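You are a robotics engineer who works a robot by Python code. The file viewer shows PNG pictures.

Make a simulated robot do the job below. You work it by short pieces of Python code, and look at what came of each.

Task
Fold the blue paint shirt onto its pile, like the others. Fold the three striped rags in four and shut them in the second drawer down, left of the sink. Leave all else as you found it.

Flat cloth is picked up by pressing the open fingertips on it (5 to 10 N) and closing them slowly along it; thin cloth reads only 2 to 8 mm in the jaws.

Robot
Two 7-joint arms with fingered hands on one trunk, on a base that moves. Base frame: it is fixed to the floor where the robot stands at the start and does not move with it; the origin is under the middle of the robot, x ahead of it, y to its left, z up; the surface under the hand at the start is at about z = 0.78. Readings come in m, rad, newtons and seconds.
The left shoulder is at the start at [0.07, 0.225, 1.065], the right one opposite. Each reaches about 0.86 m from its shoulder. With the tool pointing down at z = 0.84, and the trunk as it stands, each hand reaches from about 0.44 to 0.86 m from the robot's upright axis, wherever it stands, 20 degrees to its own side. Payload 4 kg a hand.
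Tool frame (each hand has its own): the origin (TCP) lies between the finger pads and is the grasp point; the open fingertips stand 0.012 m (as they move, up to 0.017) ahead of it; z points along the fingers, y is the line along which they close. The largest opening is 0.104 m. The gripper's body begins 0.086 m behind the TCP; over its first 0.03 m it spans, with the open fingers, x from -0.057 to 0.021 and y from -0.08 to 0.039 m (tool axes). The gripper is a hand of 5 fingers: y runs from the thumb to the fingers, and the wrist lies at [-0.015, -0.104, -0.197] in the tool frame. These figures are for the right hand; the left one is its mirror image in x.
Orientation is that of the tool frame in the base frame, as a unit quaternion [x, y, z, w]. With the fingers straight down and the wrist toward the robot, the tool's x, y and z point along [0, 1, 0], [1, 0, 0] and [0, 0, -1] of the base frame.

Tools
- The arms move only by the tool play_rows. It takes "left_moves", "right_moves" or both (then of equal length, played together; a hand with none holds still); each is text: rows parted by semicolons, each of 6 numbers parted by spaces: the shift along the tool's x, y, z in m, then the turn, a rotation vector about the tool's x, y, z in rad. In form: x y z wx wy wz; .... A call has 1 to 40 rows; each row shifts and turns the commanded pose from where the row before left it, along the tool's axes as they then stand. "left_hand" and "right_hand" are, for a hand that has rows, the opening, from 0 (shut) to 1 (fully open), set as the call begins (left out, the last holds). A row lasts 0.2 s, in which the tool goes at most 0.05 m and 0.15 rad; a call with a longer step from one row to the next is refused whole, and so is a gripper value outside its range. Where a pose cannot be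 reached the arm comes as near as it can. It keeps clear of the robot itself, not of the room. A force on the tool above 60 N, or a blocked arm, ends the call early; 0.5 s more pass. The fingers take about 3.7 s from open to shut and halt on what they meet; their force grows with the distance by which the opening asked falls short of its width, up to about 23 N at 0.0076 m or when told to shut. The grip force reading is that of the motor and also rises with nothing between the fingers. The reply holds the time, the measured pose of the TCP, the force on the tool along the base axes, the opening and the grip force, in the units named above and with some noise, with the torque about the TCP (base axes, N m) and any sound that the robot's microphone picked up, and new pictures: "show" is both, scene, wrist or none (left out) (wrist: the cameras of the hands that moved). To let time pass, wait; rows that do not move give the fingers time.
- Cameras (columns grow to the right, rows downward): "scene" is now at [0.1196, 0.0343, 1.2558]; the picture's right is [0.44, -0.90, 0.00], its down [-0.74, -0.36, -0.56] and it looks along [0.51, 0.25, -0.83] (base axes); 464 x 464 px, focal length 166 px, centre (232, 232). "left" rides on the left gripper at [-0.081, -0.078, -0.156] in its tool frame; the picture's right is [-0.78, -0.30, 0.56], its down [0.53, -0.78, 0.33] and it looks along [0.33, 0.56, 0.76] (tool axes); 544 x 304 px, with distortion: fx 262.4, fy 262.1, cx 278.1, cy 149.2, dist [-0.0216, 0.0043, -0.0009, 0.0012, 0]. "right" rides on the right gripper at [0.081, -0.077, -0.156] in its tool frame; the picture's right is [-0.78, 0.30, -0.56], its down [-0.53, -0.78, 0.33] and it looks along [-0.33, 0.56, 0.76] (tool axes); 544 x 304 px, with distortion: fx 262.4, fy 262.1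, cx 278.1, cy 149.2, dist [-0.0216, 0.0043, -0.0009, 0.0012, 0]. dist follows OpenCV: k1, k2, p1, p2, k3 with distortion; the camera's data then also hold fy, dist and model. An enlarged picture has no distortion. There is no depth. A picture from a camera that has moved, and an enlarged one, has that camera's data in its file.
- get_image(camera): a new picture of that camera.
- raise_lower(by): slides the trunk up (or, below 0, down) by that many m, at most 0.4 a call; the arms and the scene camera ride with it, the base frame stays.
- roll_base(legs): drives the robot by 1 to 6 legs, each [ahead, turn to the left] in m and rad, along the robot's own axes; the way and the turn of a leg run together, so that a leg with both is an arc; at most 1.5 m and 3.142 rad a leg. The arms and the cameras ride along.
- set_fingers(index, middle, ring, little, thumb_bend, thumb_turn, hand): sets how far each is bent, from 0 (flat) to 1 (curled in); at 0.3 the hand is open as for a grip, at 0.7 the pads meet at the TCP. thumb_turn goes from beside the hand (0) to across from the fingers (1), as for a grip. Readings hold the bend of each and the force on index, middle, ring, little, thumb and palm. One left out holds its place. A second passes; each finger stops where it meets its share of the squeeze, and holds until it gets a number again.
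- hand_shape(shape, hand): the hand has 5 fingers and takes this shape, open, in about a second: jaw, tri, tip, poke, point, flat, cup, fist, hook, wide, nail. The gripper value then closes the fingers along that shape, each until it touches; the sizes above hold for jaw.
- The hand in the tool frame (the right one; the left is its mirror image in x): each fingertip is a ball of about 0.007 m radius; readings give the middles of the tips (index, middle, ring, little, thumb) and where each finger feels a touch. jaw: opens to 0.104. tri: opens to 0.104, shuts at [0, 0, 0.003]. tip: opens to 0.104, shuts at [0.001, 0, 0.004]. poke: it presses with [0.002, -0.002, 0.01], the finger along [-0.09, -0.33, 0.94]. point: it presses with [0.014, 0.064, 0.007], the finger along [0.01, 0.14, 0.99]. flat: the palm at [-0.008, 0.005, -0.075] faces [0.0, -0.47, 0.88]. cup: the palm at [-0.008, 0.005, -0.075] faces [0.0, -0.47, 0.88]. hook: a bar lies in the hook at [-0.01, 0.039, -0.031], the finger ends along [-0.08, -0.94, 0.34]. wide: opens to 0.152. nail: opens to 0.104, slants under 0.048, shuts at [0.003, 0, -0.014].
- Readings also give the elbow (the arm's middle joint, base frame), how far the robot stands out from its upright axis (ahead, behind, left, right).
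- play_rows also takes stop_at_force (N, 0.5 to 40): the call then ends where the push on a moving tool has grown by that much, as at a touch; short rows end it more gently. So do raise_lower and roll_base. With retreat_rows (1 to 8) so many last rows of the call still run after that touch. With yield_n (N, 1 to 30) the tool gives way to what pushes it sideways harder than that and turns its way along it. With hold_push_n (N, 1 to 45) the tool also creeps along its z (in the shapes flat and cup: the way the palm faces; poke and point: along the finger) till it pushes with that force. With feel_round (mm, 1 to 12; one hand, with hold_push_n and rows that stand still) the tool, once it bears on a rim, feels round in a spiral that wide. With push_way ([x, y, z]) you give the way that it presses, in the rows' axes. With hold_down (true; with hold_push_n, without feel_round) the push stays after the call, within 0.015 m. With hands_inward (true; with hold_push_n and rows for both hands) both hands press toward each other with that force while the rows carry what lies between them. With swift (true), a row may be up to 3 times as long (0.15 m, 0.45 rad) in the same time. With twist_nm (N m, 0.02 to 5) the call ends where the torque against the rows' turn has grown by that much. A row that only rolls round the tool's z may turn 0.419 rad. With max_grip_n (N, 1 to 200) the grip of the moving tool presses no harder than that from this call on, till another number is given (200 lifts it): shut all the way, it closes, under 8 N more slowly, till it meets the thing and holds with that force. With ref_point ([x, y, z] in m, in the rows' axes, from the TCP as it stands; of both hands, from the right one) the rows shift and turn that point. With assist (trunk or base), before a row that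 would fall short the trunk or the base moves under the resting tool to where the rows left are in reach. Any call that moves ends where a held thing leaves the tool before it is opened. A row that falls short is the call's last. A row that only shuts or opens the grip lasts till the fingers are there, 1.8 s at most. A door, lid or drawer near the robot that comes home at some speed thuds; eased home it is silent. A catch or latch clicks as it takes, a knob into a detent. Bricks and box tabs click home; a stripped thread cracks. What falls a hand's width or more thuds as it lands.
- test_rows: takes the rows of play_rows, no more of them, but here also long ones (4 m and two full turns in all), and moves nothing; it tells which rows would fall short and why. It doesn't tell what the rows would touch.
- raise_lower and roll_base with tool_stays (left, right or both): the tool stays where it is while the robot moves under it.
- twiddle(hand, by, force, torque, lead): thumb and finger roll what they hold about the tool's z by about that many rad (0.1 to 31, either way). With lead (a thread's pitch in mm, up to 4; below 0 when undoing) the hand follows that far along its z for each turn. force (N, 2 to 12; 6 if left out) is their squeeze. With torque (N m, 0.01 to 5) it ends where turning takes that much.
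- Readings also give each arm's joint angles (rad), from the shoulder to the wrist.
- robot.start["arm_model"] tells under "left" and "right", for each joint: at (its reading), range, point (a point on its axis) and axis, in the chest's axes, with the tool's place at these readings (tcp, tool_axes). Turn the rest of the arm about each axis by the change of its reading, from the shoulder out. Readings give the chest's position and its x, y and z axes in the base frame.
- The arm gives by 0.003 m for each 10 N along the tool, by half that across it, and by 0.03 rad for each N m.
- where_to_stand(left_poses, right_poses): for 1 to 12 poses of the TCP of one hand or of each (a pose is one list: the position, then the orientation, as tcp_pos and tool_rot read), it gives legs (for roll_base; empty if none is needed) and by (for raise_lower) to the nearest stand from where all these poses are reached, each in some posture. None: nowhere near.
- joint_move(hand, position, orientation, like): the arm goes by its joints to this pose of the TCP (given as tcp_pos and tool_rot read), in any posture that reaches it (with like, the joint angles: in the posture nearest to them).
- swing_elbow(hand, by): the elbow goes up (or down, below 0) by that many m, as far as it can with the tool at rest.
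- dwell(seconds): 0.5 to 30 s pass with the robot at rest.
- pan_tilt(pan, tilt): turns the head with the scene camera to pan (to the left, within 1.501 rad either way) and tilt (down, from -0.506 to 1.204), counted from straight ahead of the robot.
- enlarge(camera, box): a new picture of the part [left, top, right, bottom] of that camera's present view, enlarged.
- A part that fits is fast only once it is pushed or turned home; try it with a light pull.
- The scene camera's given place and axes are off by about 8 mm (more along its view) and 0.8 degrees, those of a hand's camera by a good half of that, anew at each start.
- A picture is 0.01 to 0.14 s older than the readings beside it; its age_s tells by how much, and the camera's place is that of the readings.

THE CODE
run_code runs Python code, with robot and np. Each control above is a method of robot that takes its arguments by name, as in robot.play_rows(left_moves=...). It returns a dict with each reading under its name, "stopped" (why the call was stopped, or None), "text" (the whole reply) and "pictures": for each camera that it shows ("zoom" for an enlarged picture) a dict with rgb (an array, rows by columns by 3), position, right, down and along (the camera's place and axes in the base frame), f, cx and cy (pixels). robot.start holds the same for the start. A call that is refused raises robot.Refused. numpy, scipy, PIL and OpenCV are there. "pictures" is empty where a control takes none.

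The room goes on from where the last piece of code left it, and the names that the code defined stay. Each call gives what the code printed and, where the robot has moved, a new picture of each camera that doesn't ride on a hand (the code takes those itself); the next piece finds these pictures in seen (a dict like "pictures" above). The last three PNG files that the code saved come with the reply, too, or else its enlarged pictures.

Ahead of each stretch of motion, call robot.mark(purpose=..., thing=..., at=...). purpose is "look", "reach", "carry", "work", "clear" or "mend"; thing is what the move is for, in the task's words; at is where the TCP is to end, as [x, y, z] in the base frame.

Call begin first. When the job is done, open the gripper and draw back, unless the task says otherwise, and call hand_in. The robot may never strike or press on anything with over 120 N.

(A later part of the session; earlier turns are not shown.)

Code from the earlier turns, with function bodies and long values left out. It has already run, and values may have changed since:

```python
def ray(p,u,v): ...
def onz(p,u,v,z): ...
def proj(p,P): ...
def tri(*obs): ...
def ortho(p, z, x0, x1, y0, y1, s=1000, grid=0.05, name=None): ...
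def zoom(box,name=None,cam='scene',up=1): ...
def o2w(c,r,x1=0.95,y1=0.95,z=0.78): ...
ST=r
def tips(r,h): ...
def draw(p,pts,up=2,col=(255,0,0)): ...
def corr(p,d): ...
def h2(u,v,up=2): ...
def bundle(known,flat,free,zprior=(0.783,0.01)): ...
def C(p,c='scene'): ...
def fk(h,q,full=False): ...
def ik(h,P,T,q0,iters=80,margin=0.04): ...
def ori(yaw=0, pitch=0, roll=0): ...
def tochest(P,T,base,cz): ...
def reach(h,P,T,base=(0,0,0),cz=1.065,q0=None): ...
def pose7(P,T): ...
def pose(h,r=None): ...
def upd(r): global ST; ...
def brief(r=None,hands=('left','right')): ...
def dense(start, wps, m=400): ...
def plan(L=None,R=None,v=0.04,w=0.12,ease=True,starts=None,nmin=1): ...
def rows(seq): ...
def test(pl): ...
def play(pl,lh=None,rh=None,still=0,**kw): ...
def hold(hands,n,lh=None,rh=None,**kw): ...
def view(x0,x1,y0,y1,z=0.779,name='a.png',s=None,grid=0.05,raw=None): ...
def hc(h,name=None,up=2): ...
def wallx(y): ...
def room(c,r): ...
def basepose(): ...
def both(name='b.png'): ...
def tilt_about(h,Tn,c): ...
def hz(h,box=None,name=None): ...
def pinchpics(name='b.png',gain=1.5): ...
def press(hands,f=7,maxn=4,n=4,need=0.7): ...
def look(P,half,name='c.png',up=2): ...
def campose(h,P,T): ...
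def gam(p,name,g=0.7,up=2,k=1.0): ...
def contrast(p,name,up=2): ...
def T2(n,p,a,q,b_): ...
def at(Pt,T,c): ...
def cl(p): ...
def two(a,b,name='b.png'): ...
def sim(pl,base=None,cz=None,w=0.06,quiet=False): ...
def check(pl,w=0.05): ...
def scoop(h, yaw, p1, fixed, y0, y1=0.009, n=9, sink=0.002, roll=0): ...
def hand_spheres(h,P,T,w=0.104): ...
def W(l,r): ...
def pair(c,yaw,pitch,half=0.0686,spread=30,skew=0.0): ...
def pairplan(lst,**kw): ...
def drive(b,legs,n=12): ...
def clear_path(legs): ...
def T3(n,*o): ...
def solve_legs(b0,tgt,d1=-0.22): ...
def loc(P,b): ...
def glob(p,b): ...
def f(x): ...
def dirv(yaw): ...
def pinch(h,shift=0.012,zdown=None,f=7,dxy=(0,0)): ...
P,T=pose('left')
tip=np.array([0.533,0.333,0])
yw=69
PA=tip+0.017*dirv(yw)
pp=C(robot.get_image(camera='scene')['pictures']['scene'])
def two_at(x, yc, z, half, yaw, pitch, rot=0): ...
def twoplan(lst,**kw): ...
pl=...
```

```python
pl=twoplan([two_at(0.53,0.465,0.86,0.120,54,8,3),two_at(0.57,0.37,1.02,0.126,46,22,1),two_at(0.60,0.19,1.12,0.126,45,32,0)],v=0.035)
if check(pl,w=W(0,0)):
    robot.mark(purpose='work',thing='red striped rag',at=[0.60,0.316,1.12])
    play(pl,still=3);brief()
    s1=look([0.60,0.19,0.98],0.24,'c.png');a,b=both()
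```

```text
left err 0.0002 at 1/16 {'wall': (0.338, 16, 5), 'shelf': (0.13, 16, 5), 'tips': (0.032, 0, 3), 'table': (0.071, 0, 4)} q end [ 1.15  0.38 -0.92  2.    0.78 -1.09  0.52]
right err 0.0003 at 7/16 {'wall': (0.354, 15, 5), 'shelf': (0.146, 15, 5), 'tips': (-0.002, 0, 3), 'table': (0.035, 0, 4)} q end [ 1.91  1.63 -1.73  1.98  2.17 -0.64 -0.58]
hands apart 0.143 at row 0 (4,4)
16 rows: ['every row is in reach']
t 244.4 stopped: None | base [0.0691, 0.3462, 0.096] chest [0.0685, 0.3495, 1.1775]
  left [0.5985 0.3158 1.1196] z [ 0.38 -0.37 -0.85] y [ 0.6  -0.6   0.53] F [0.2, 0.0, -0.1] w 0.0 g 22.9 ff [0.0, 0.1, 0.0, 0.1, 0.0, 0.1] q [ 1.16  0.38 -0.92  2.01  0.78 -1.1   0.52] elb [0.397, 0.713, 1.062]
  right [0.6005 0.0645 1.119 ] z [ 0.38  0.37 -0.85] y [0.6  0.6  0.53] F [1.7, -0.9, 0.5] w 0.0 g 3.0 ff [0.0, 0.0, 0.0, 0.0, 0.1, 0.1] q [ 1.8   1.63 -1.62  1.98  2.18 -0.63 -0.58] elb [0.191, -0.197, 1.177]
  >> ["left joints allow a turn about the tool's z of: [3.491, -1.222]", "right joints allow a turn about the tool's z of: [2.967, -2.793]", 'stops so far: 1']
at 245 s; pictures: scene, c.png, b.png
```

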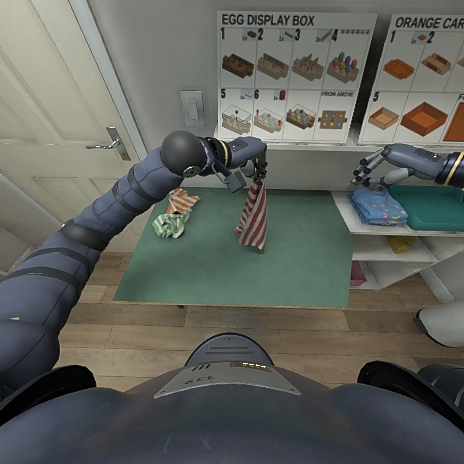

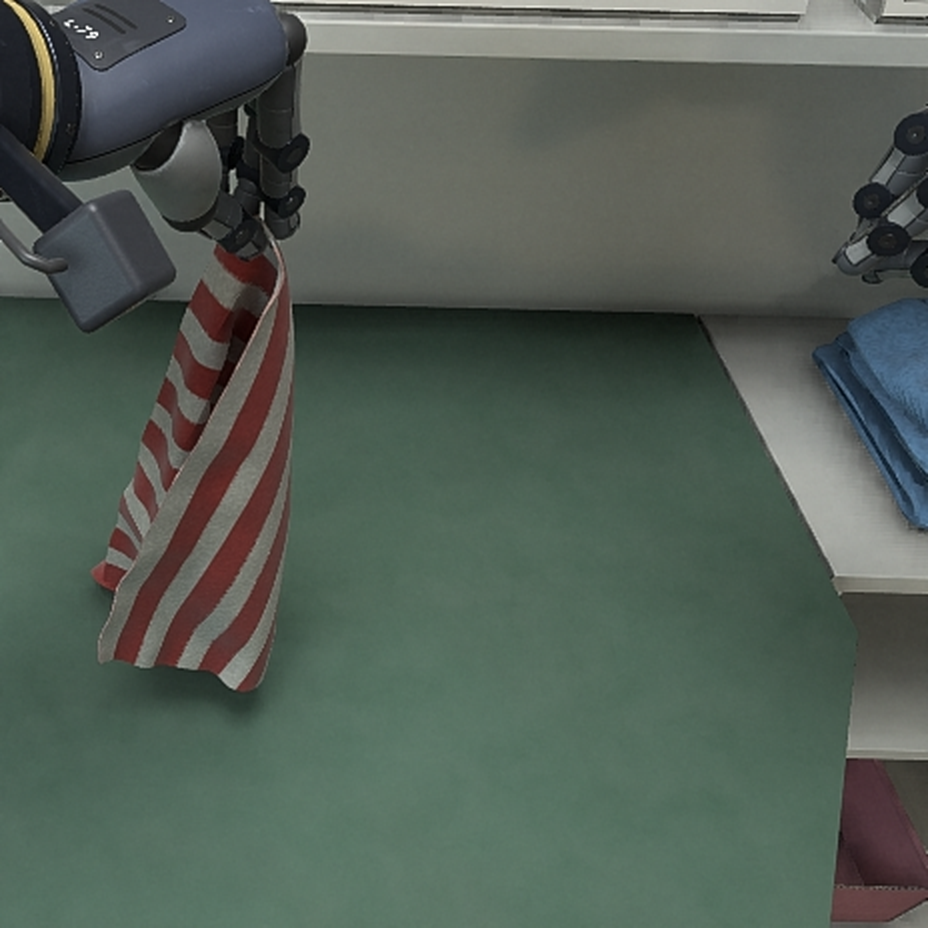

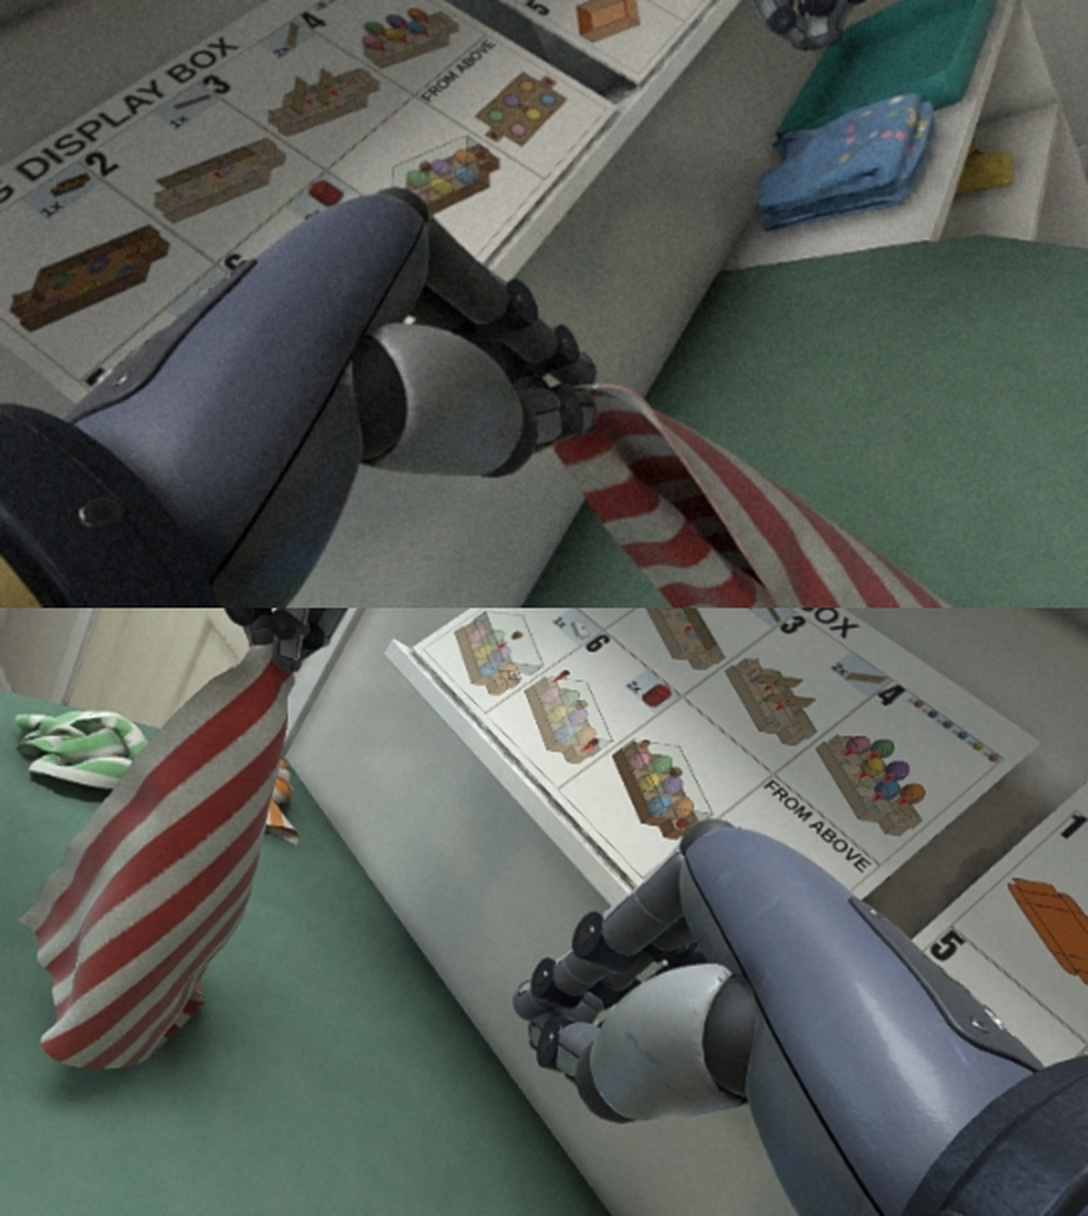

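```python
print([l for l in ST['text'].split('\n') if 'sound' in l or 'left the' in l or 'slip' in l])
T2('C2',s1,(100,661),b,(20,922-608))
T2('bot',s1,(248,690),b,(45,1050-608))
pl=plan(L=[(np.array([0.585,0.33,1.125]),ori(-20,34)),(np.array([0.58,0.36,1.11]),ori(12,34))],
        R=[(np.array([0.57,0.07,1.04]),ori(45,22)),(np.array([0.53,0.09,0.95]),ori(45,12))],v=0.03,w=0.09)
if check(pl,w=W(0,0.035)):
    robot.mark(purpose='mend',thing='red striped rag',at=[0.58,0.36,1.11])
    play(pl,rh=0.36,still=4);brief()
    s1=look([0.58,0.33,0.93],0.2,'c.png');b=hc('right','b.png')
```

```text
[]
C2 [0.5541 0.373  0.8387] 0.0015
bot [0.5584 0.2802 0.8127] 0.001
left err 0.0002 at 11/13 {'wall': (0.339, 0, 5), 'shelf': (0.131, 0, 5), 'tips': (0.313, 13, 3), 'table': (0.23, 4, 13)} q end [ 1.74  0.15 -1.58  2.06  0.54 -1.97  1.79]
right err 0.0002 at 11/13 {'wall': (0.348, 0, 5), 'shelf': (0.14, 0, 5), 'tips': (0.151, 13, 3), 'table': (0.199, 13, 8)} q end [ 1.59  1.63 -1.79  2.21  1.61 -0.56 -0.21]
hands apart 0.152 at row 13 (12,12)
13 rows: ['every row is in reach']
t 251.2 stopped: None | base [0.0691, 0.3462, 0.096] chest [0.0686, 0.3493, 1.1784]
  left [0.5803 0.3593 1.1099] z [ 0.54  0.12 -0.83] y [0.81 0.17 0.56] F [-2.3, -1.6, 1.5] w 0.0 g 22.6 ff [0.1, 0.1, 0.1, 0.0, 0.0, 0.0] q [ 1.66  0.14 -1.52  2.05  0.47 -2.01  1.71] elb [0.4411, 0.638, 1.209]
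  right [0.5303 0.0889 0.9505] z [ 0.15  0.15 -0.98] y [0.69 0.69 0.21] F [1.5, -2.9, 2.0] w 0.0365 g 0.0 ff [0.0, 0.1, 0.0, 0.1, 0.0, 0.0] q [ 1.54  1.64 -1.74  2.2   1.62 -0.56 -0.22] elb [0.188, -0.197, 1.175]
  >> ["left joints allow a turn about the tool's z of: [4.712, -1.047]", "right joints allow a turn about the tool's z of: [2.618, -3.316]", 'stops so far: 1']
at 252 s; pictures: scene, c.png, b.png
```

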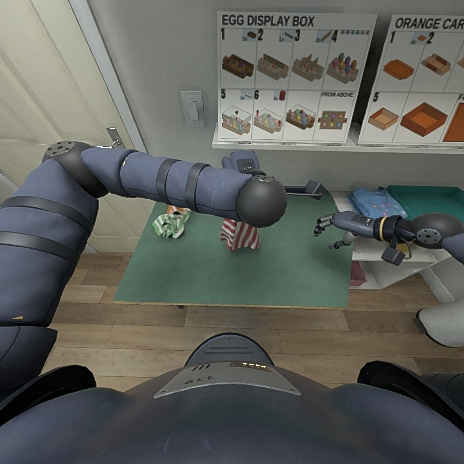

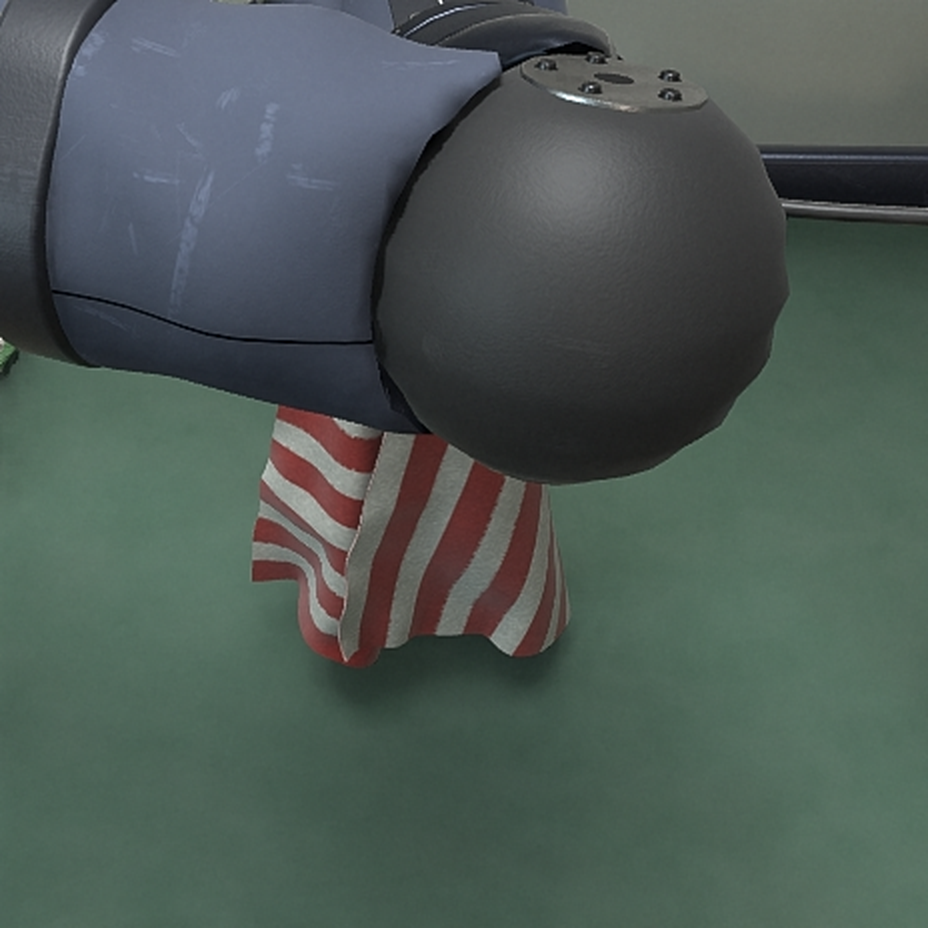

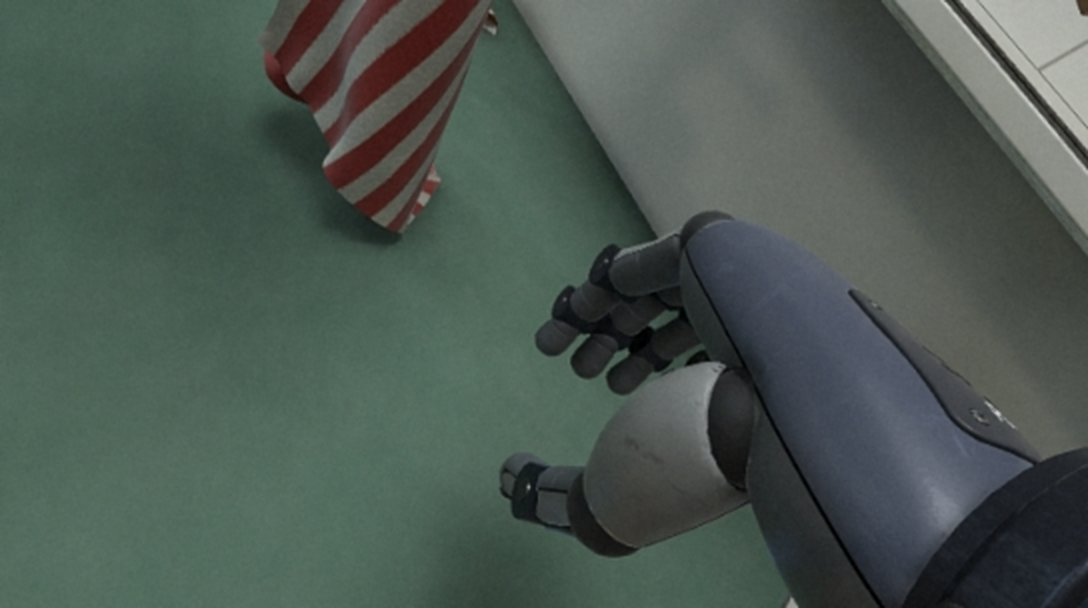

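```python
T2('C2',s1,(345,659),b,(262,42))
pl=plan(L=[(np.array([0.55,0.345,1.095]),ori(-8,26)),(np.array([0.485,0.32,1.06]),ori(-30,14))],v=0.025,w=0.09)
if check(pl,w=W(0,0.036)):
    robot.mark(purpose='mend',thing='red striped rag',at=[0.485,0.32,1.06])
    play(pl,still=2);brief(hands=('left',))
    s1=look([0.53,0.33,0.87],0.18,'c.png');b=hc('right','b.png')
```

```text
C2 [0.5298 0.379  0.8474] 0.0002
left err 0.0002 at 11/11 {'wall': (0.38, 0, 4), 'shelf': (0.172, 0, 4), 'tips': (0.264, 11, 3), 'table': (0.307, 11, 8)} q end [ 1.66  0.38 -1.47  2.28  0.86 -1.38  1.36]
hands apart 0.153 at row 0 (12,12)
11 rows: ['every row is in reach']
t 255.9 stopped: None | base [0.0691, 0.3462, 0.096] chest [0.0685, 0.3494, 1.177]
  left [0.4851 0.321  1.0603] z [ 0.21 -0.12 -0.97] y [ 0.84 -0.49  0.24] F [-0.1, -0.3, 0.9] w 0.0 g 22.9 ff [0.0, 0.0, 0.0, 0.1, 0.0, 0.1] q [ 1.61  0.38 -1.42  2.28  0.85 -1.42  1.32] elb [0.419, 0.713, 1.193]
  >> ["left joints allow a turn about the tool's z of: [4.014, -1.745]", 'stops so far: 1']
at 256 s; pictures: scene, c.png, b.png
```

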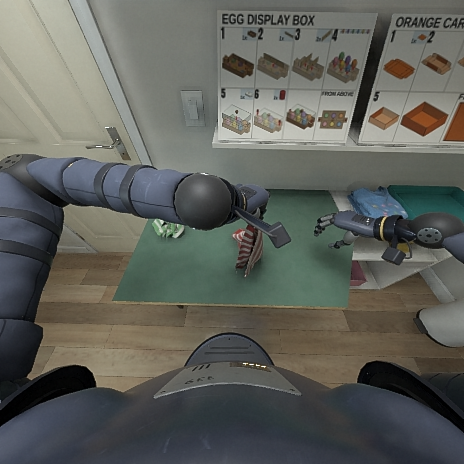

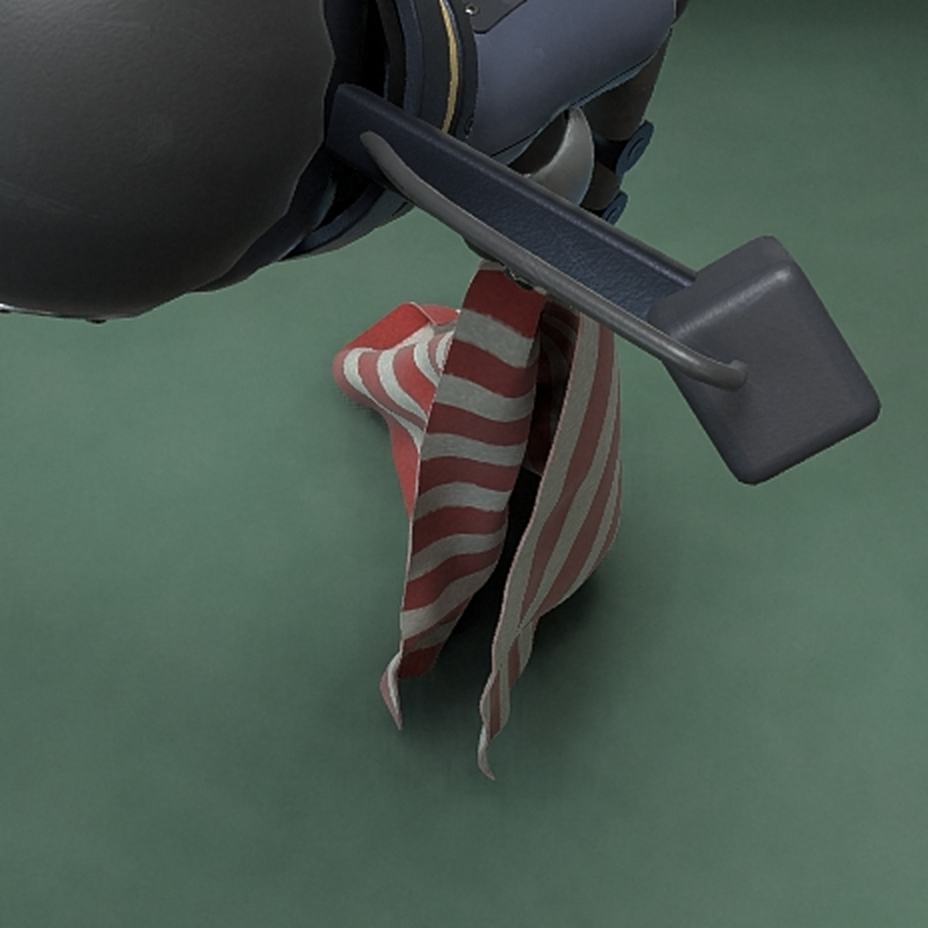

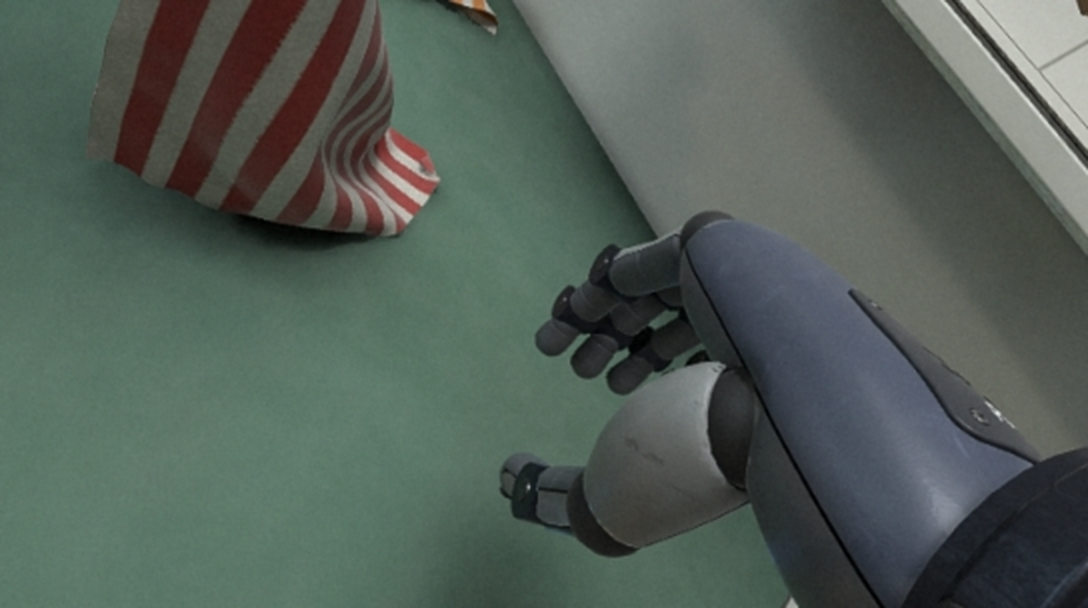

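```python
T2('C2',s1,(492,779),b,(86,157))
pl=plan(L=[(np.array([0.493,0.338,1.022]),ori(-34,14)),(np.array([0.505,0.43,0.955]),ori(-42,12)),(np.array([0.52,0.525,0.86]),ori(-48,10))],
        R=[(np.array([0.52,0.11,0.94]),ori(46,11)),(np.array([0.49,0.17,0.91]),ori(48,8)),(np.array([0.47,0.24,0.875]),ori(50,5))],v=0.025,w=0.09)
if check(pl,w=W(0,0.036)):
    robot.mark(purpose='mend',thing='red striped rag',at=[0.52,0.525,0.86])
    play(pl,still=1);brief()
    v1=view(0.40,0.72,0.24,0.58,z=0.783,name='a.png');b=hz('right',[100,20,380,290],'b.png')
```

```text
C2 [0.4352 0.313  0.8022] 0.0025
left err 0.0003 at 11/14 {'wall': (0.393, 14, 5), 'shelf': (0.217, 8, 7), 'tips': (0.065, 14, 3), 'table': (0.106, 14, 4)} q end [ 1.37  1.06 -1.82  2.09  0.99 -0.46  0.35]
right err 0.0003 at 9/14 {'wall': (0.403, 0, 5), 'shelf': (0.214, 0, 7), 'tips': (0.079, 14, 3), 'table': (0.12, 14, 4)} q end [ 1.34  1.19 -1.8   2.4   0.69 -0.73  0.75]
hands apart 0.171 at row 3 (4,4)
14 rows: ['every row is in reach']
t 260.6 stopped: None | base [0.0691, 0.3462, 0.096] chest [0.0687, 0.3496, 1.1782]
  left [0.5201 0.5251 0.86  ] z [ 0.12 -0.13 -0.98] y [ 0.66 -0.73  0.18] F [-1.6, -0.5, 0.4] w 0.0 g 23.2 ff [0.1, 0.0, 0.0, 0.0, 0.0, 0.1] q [ 1.37  1.06 -1.82  2.09  0.96 -0.46  0.38] elb [0.264, 0.873, 1.137]
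  right [0.4694 0.2403 0.8743] z [ 0.06  0.06 -1.  ] y [0.64 0.77 0.09] F [0.3, 0.5, 1.3] w 0.0365 g 0.0 ff [0.0, 0.0, 0.0, 0.0, 0.0, 0.0] q [ 1.33  1.18 -1.8   2.4   0.68 -0.74  0.75] elb [0.324, -0.152, 1.14]
  >> ["left joints allow a turn about the tool's z of: [0.0, -2.443]", "right joints allow a turn about the tool's z of: [1.92, -4.014]", 'stops so far: 1']
at 261 s; pictures: scene, a.png, b.png
```

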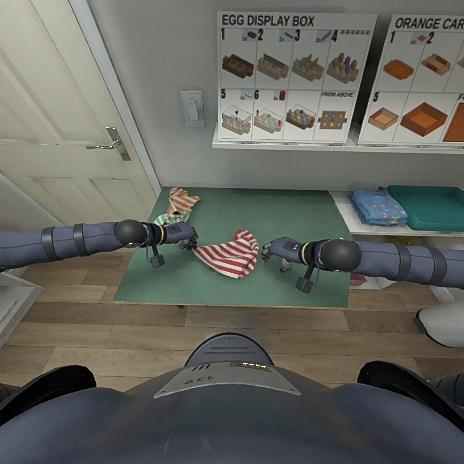

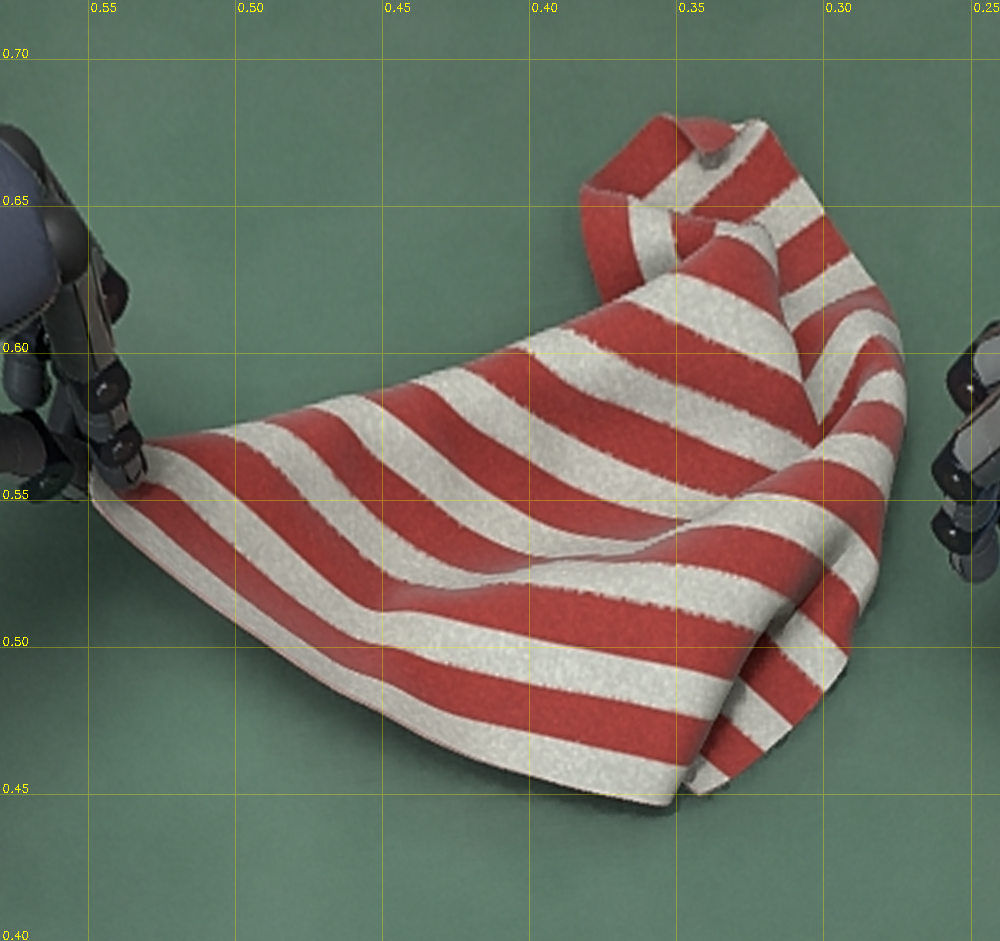

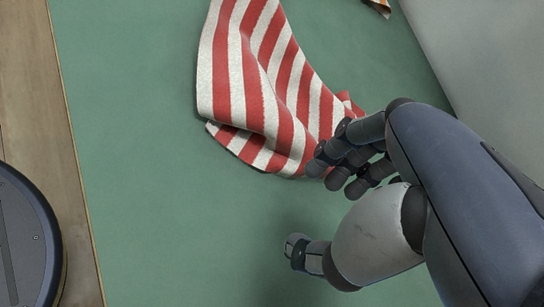

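```python
pl=plan(L=[(np.array([0.53,0.575,0.845]),ori(-48,8))],v=0.02,w=0.09)
if check(pl,w=W(0,0.036)):
    robot.mark(purpose='mend',thing='red striped rag',at=[0.53,0.575,0.845])
    play(pl,still=1);brief(hands=('left',))
    v1=view(0.40,0.68,0.26,0.60,z=0.783,name='a.png');b=hz('right',[140,60,340,220],'b.png')
```

```text
left err 0.0003 at 2/4 {'wall': (0.379, 4, 5), 'shelf': (0.239, 0, 7), 'tips': (0.05, 4, 3), 'table': (0.09, 4, 4)} q end [ 1.46  1.11 -1.95  1.99  1.3  -0.38  0.02]
hands apart 0.205 at row 0 (4,4)
4 rows: ['every row is in reach']
t 261.9 stopped: None | base [0.0691, 0.3462, 0.096] chest [0.0685, 0.3497, 1.1782]
  left [0.53   0.5749 0.845 ] z [ 0.09 -0.11 -0.99] y [ 0.66 -0.74  0.14] F [0.2, -1.9, 1.7] w 0.0 g 23.7 ff [0.0, 0.1, 0.0, 0.0, 0.0, 0.0] q [ 1.46  1.11 -1.94  1.98  1.34 -0.39 -0.01] elb [0.252, 0.881, 1.152]
  >> ["left joints allow a turn about the tool's z of: [0.0, 0.0]", 'stops so far: 1']
at 262 s; pictures: scene, a.png, b.png
```

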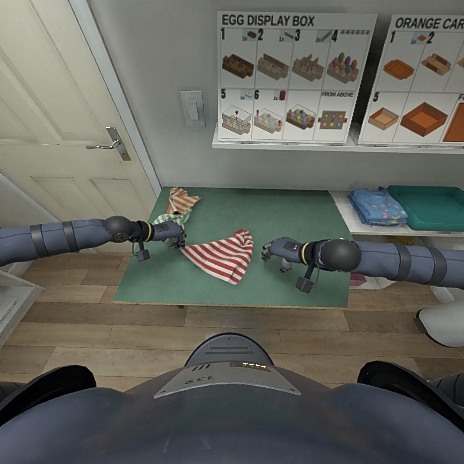

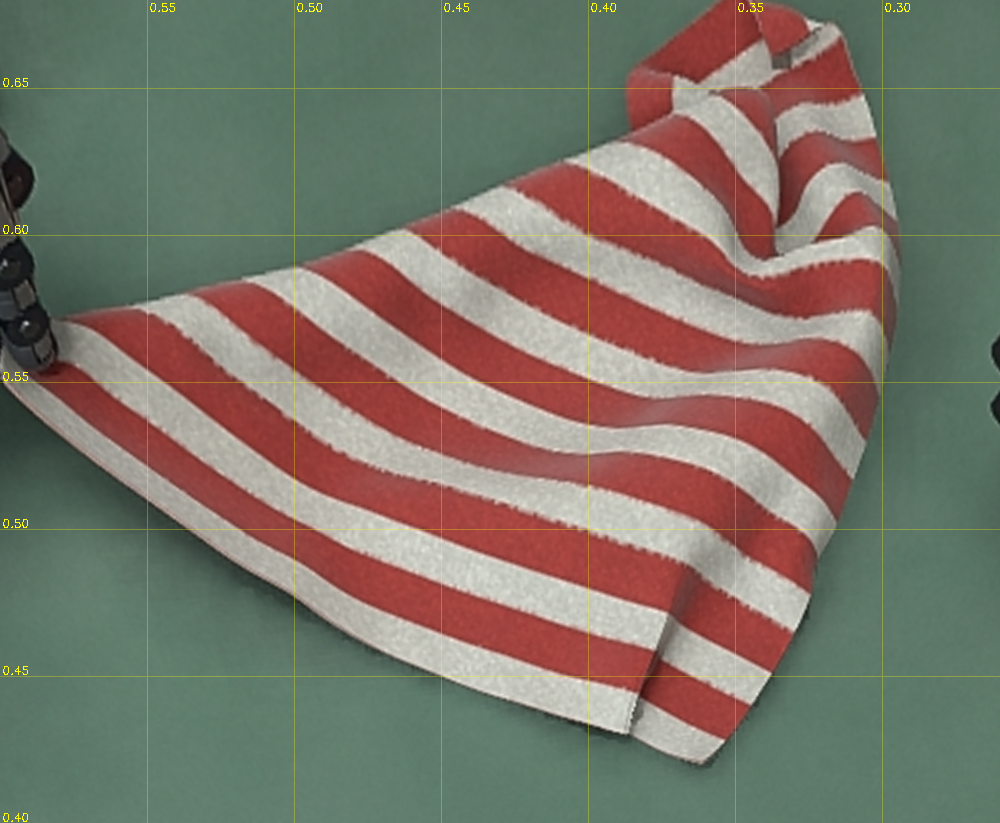

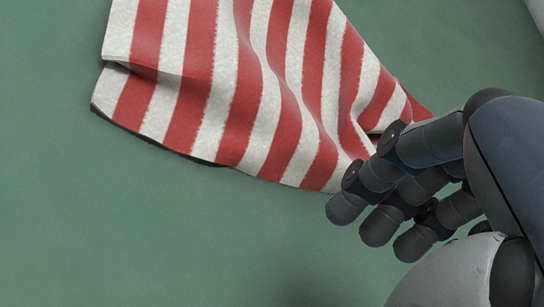

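```python
T2('C2',C(v1),tuple(2*proj(C(v1),[0.420,0.361,0.783])[0]+0.5),b,(2*91,2*104))
tip=np.array([0.420,0.361,0]);yw=22
PA=tip+0.016*dirv(12)
pl=plan(R=[(PA+[0.005,-0.03,0.845],ori(yw+8,3)),(PA+[0,0,0.808],ori(yw,2.5))],v=0.03)
if check(pl,w=W(0.0,0.033)):
    robot.mark(purpose='mend',thing='red striped rag',at=[float(PA[0]),float(PA[1]),0.794])
    play(pl,rh=0.30);brief(hands=('right',))
    hz('right',[160,110,380,290],'b.png');_=look([0.44,0.37,0.79],0.07,'c.png')
    print(np.round(tips(ST,'right'),3))
```

```text
C2 [0.42  0.361 0.783] 0.0
right err 0.0002 at 2/7 {'wall': (0.452, 0, 5), 'shelf': (0.281, 0, 7), 'tips': (0.013, 7, 3), 'table': (0.051, 7, 4)} q end [ 1.    0.52 -1.74  2.27  0.21 -1.52  1.53]
hands apart 0.148 at row 7 (12,12)
7 rows: ['every row is in reach']
t 263.8 stopped: None | base [0.0691, 0.3462, 0.096] chest [0.0684, 0.3497, 1.1787]
  right [0.4363 0.3645 0.8079] z [ 0.04  0.02 -1.  ] y [0.93 0.37 0.04] F [-0.5, -1.4, 1.8] w 0.0312 g 0.1 ff [0.1, 0.0, 0.0, 0.1, 0.1, 0.0] q [ 0.99  0.52 -1.72  2.27  0.21 -1.52  1.52] elb [0.417, 0.008, 1.013]
  >> ["right joints allow a turn about the tool's z of: [0.524, -1.396]", 'stops so far: 1']
[[0.455 0.379 0.805]
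 [0.462 0.363 0.805]
 [0.468 0.347 0.808]
 [0.475 0.334 0.821]
 [0.416 0.355 0.804]]
at 264 s; pictures: scene, b.png, c.png
```

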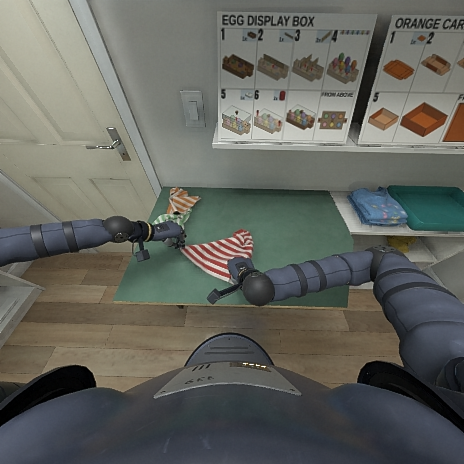

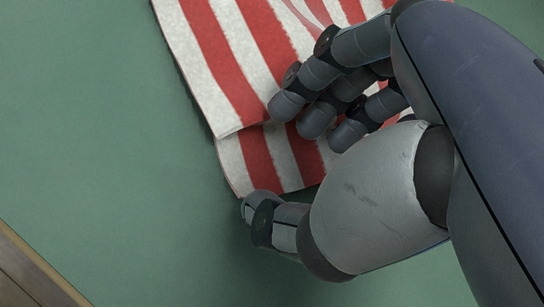

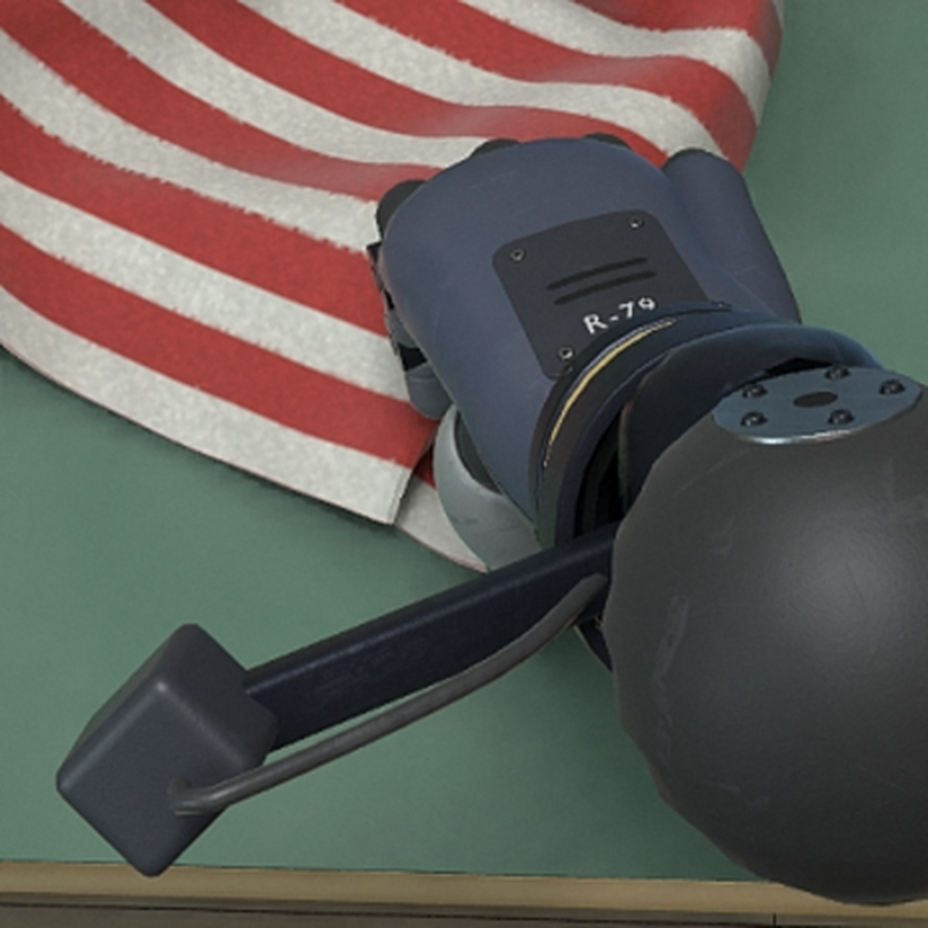

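```python
pinch('right',0.009,0.798,dxy=(0.0,-0.005))
hz('right',[160,110,380,290],'b.png')
pl=twoplan([two_at(0.495,0.465,0.86,0.112,40,8,-16),two_at(0.53,0.41,0.96,0.112,42,16,-8)],v=0.03)
print(pose('left')[0],pose('right')[0],np.linalg.norm(pose('left')[0]-pose('right')[0]))
if check(pl,w=W(0,0)):
    robot.mark(purpose='work',thing='red striped rag',at=[0.545,0.52,0.96])
    play(pl,still=1);brief()
    s1=look([0.54,0.41,0.88],0.2,'c.png');a,b=both('d.png')
```

```text
t 266.2 stopped: None | base [0.0691, 0.3462, 0.096] chest [0.0682, 0.3497, 1.1783]
  right [0.4359 0.3595 0.7934] z [ 0.04  0.02 -1.  ] y [0.93 0.37 0.04] F [2.3, -3.1, 7.7] w 0.0317 g 0.0 ff [0.1, 0.0, 0.0, 0.0, 4.8, 0.0] q [ 0.98  0.54 -1.76  2.25  0.18 -1.48  1.53] elb [0.413, 0.003, 1.011]
  >> ["right joints allow a turn about the tool's z of: [0.698, -1.396]", 'stops so far: 1']
t 268.5 stopped: None | base [0.0691, 0.3462, 0.096] chest [0.068, 0.3498, 1.1782]
  right [0.4446 0.3629 0.7925] z [ 0.04  0.02 -1.  ] y [0.93 0.37 0.05] F [0.0, -0.1, 4.5] w 0.0 g 22.9 ff [0.1, 0.1, 0.1, 0.0, 0.1, 0.0] q [ 0.98  0.53 -1.75  2.22  0.19 -1.46  1.52] elb [0.415, 0.004, 1.012]
  >> ["right joints allow a turn about the tool's z of: [0.698, -1.396]", 'stops so far: 1']
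[0.5293 0.5754 0.8455] [0.4446 0.3629 0.7925] 0.234817673951515
left err 0.0003 at 3/9 {'wall': (0.37, 9, 5), 'shelf': (0.181, 9, 7), 'tips': (0.051, 0, 3), 'table': (0.091, 0, 4)} q end [ 1.64  1.09 -1.84  2.1   1.4  -0.45  0.11]
right err 0.0003 at 1/9 {'wall': (0.42, 9, 5), 'shelf': (0.227, 9, 7), 'tips': (-0.002, 0, 3), 'table': (0.035, 0, 4)} q end [ 1.32  0.97 -1.55  2.46  0.5  -1.11  1.2 ]
hands apart 0.149 at row 0 (12,12)
9 rows: ['every row is in reach']
t 270.7 stopped: None | base [0.0691, 0.3462, 0.096] chest [0.0685, 0.3495, 1.1785]
  left [0.5458 0.52   0.96  ] z [ 0.18 -0.21 -0.96] y [ 0.62 -0.74  0.27] F [0.7, 0.0, 0.4] w 0.0 g 23.3 ff [0.1, 0.0, 0.0, 0.0, 0.1, 0.0] q [ 1.66  1.09 -1.86  2.11  1.38 -0.44  0.13] elb [0.26, 0.878, 1.187]
  right [0.5145 0.2998 0.9588] z [ 0.22  0.15 -0.96] y [0.8  0.54 0.27] F [-0.5, -0.8, 2.2] w 0.0 g 3.3 ff [0.0, 0.0, 0.0, 0.1, 0.0, 0.0] q [ 1.31  0.97 -1.54  2.46  0.5  -1.12  1.19] elb [0.379, -0.109, 1.126]
  >> ["left joints allow a turn about the tool's z of: [0.0, 0.0]", "right joints allow a turn about the tool's z of: [1.571, -4.189]", 'stops so far: 1']
at 271 s; pictures: scene, b.png, c.png, d.png
```

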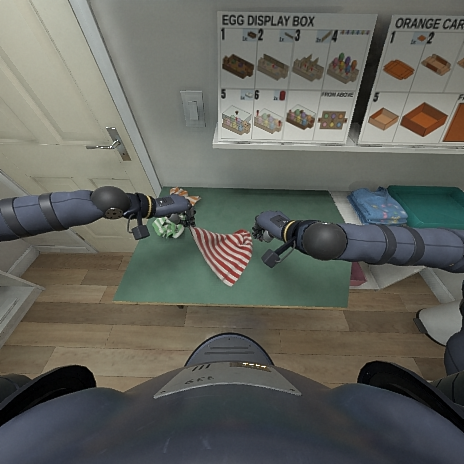

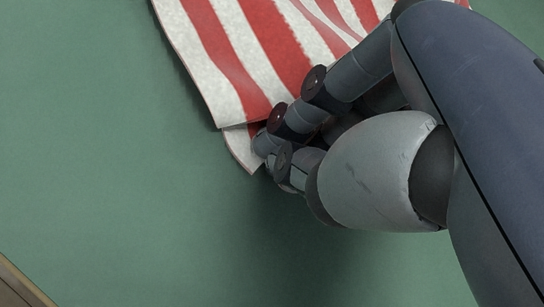

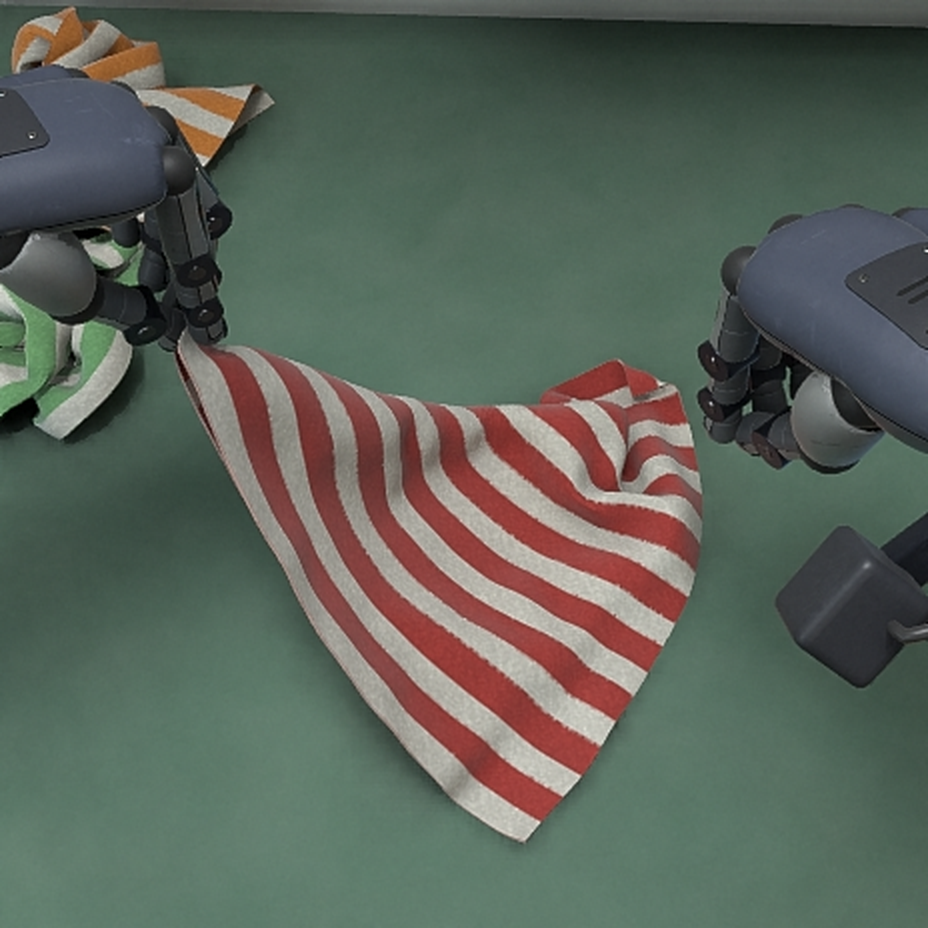

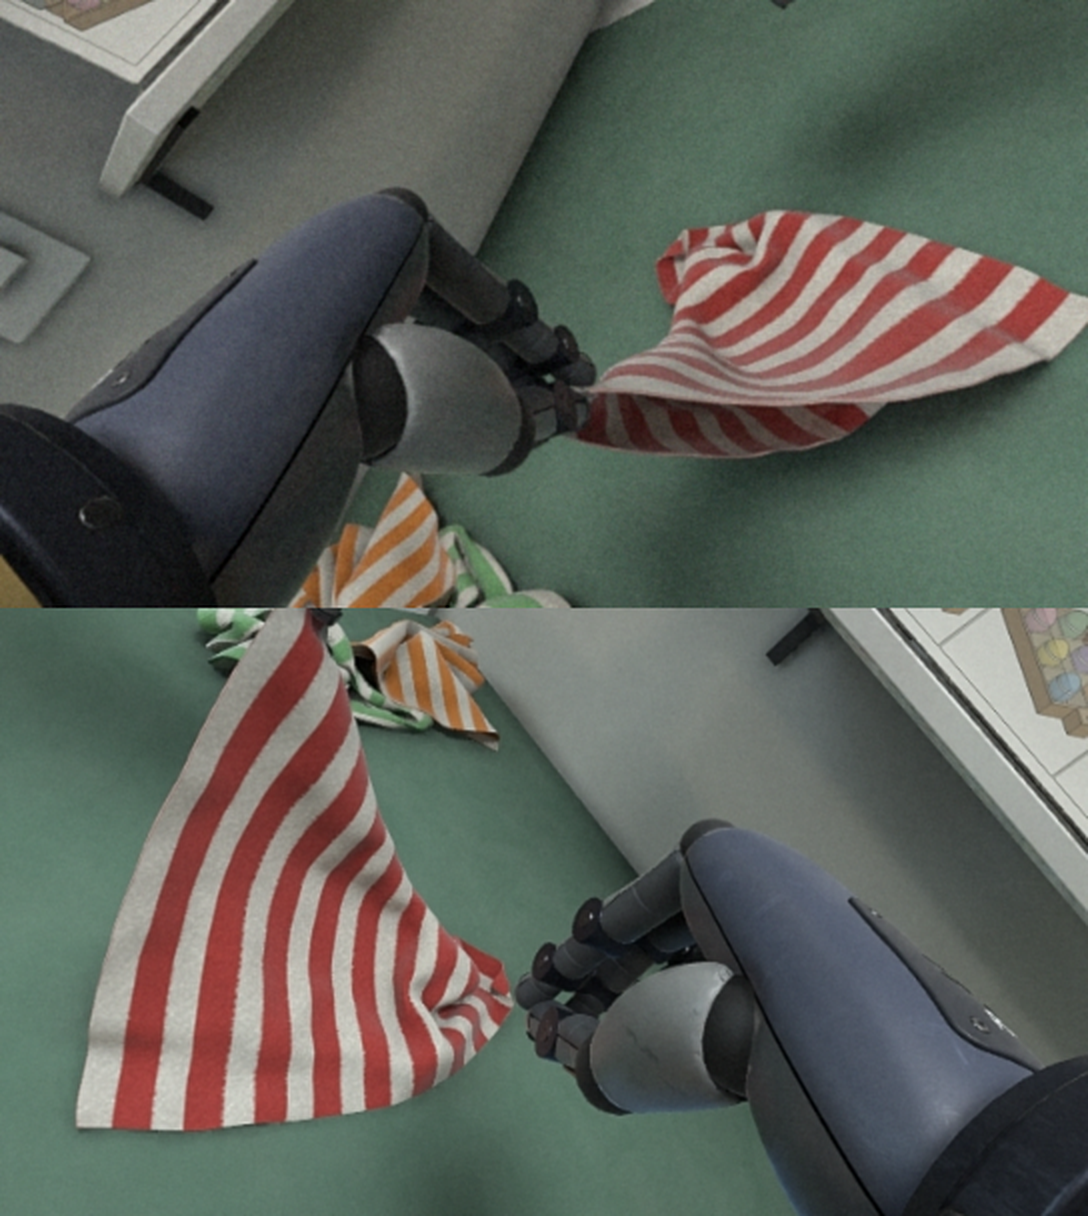

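```python
T2('C2',s1,(526,842),b,(77,1128-608))
print('white edge',T2('w',s1,(455,798),b,(92,1035-608)))
print('D under', np.round(onz(a,*h2(885,403),0.785),3), np.round(onz(a,*h2(850,432),0.79),3),np.round(onz(a,*h2(850,432),0.80),3))
zl=hz('left',[380,100,544,260],'b.png')
v1=view(0.38,0.60,0.28,0.52,z=0.783,name='a.png',grid=0.02)
```

```text
C2 [0.4153 0.3741 0.7787] 0.0006
w [0.4303 0.4073 0.7889] 0.0028
white edge [0.4303 0.4073 0.7889]
D under [0.499 0.439 0.785] [0.511 0.46  0.79 ] [0.507 0.463 0.8  ]
at 271 s; pictures: b.png, a.png
```

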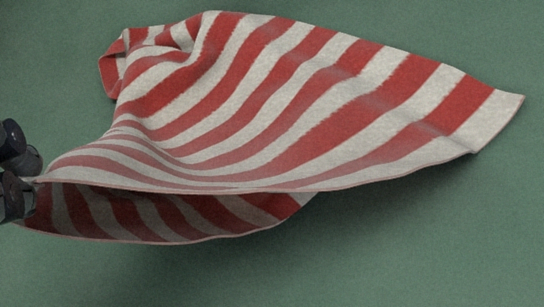

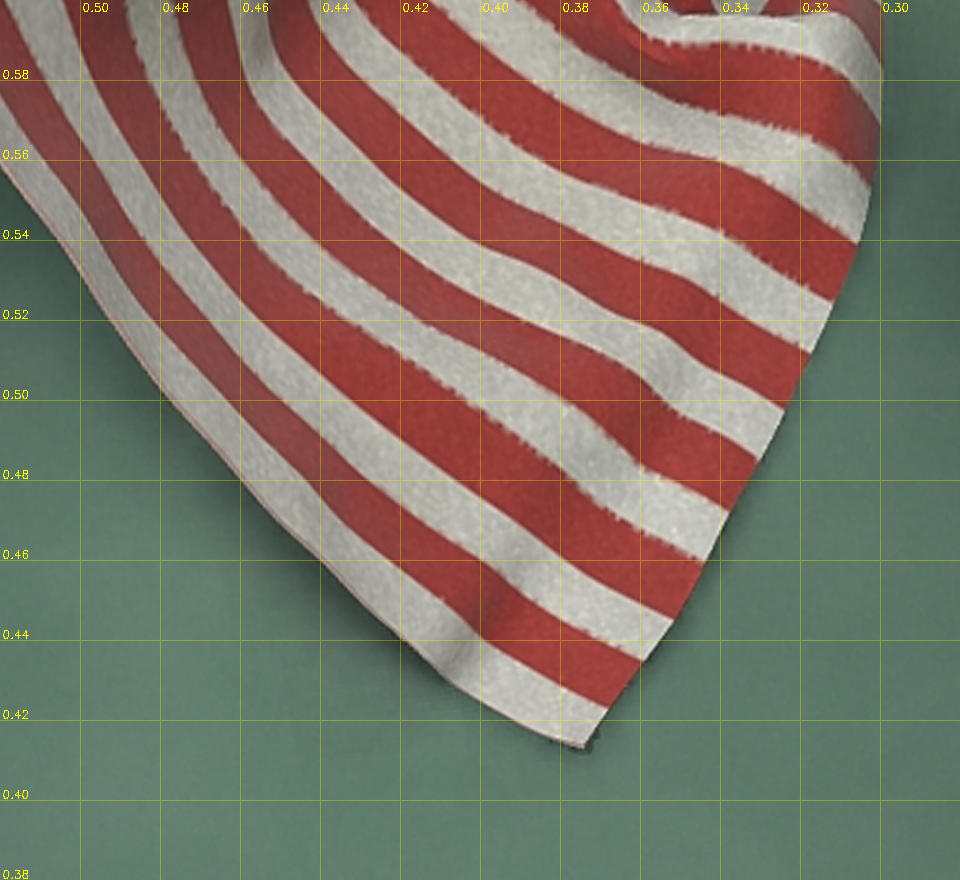

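```python
for h in ('left','right'):
    print(h,ST[h+'_fingertips'],ST[h+'_bend'],ST[h+'_gripper_force'])
print([l for l in ST['text'].split('\n') if 'touch' in l or 'feel' in l])
a=hz('left',[240,150,330,230],'a.png');b=hz('right',[230,150,320,230],'b.png')
```

```text
left [[-0.007, 0.0036, 0.0048], [0.011, 0.0003, 0.0034], [0.0263, -0.0011, 0.0013], [0.0429, 0.0025, -0.0122], [0.0009, -0.0062, 0.0032]] [0.69, 0.71, 0.72, 0.72, 0.7, 1.0] 23.3
right [[0.0069, 0.0052, 0.0053], [-0.0124, 0.0027, 0.0031], [-0.028, 0.0035, -0.0001], [-0.043, 0.0059, -0.0119], [0.0, -0.0031, 0.0018]] [0.69, 0.71, 0.71, 0.71, 0.72, 1.0] 3.3
[]
at 271 s; pictures: a.png, b.png
```

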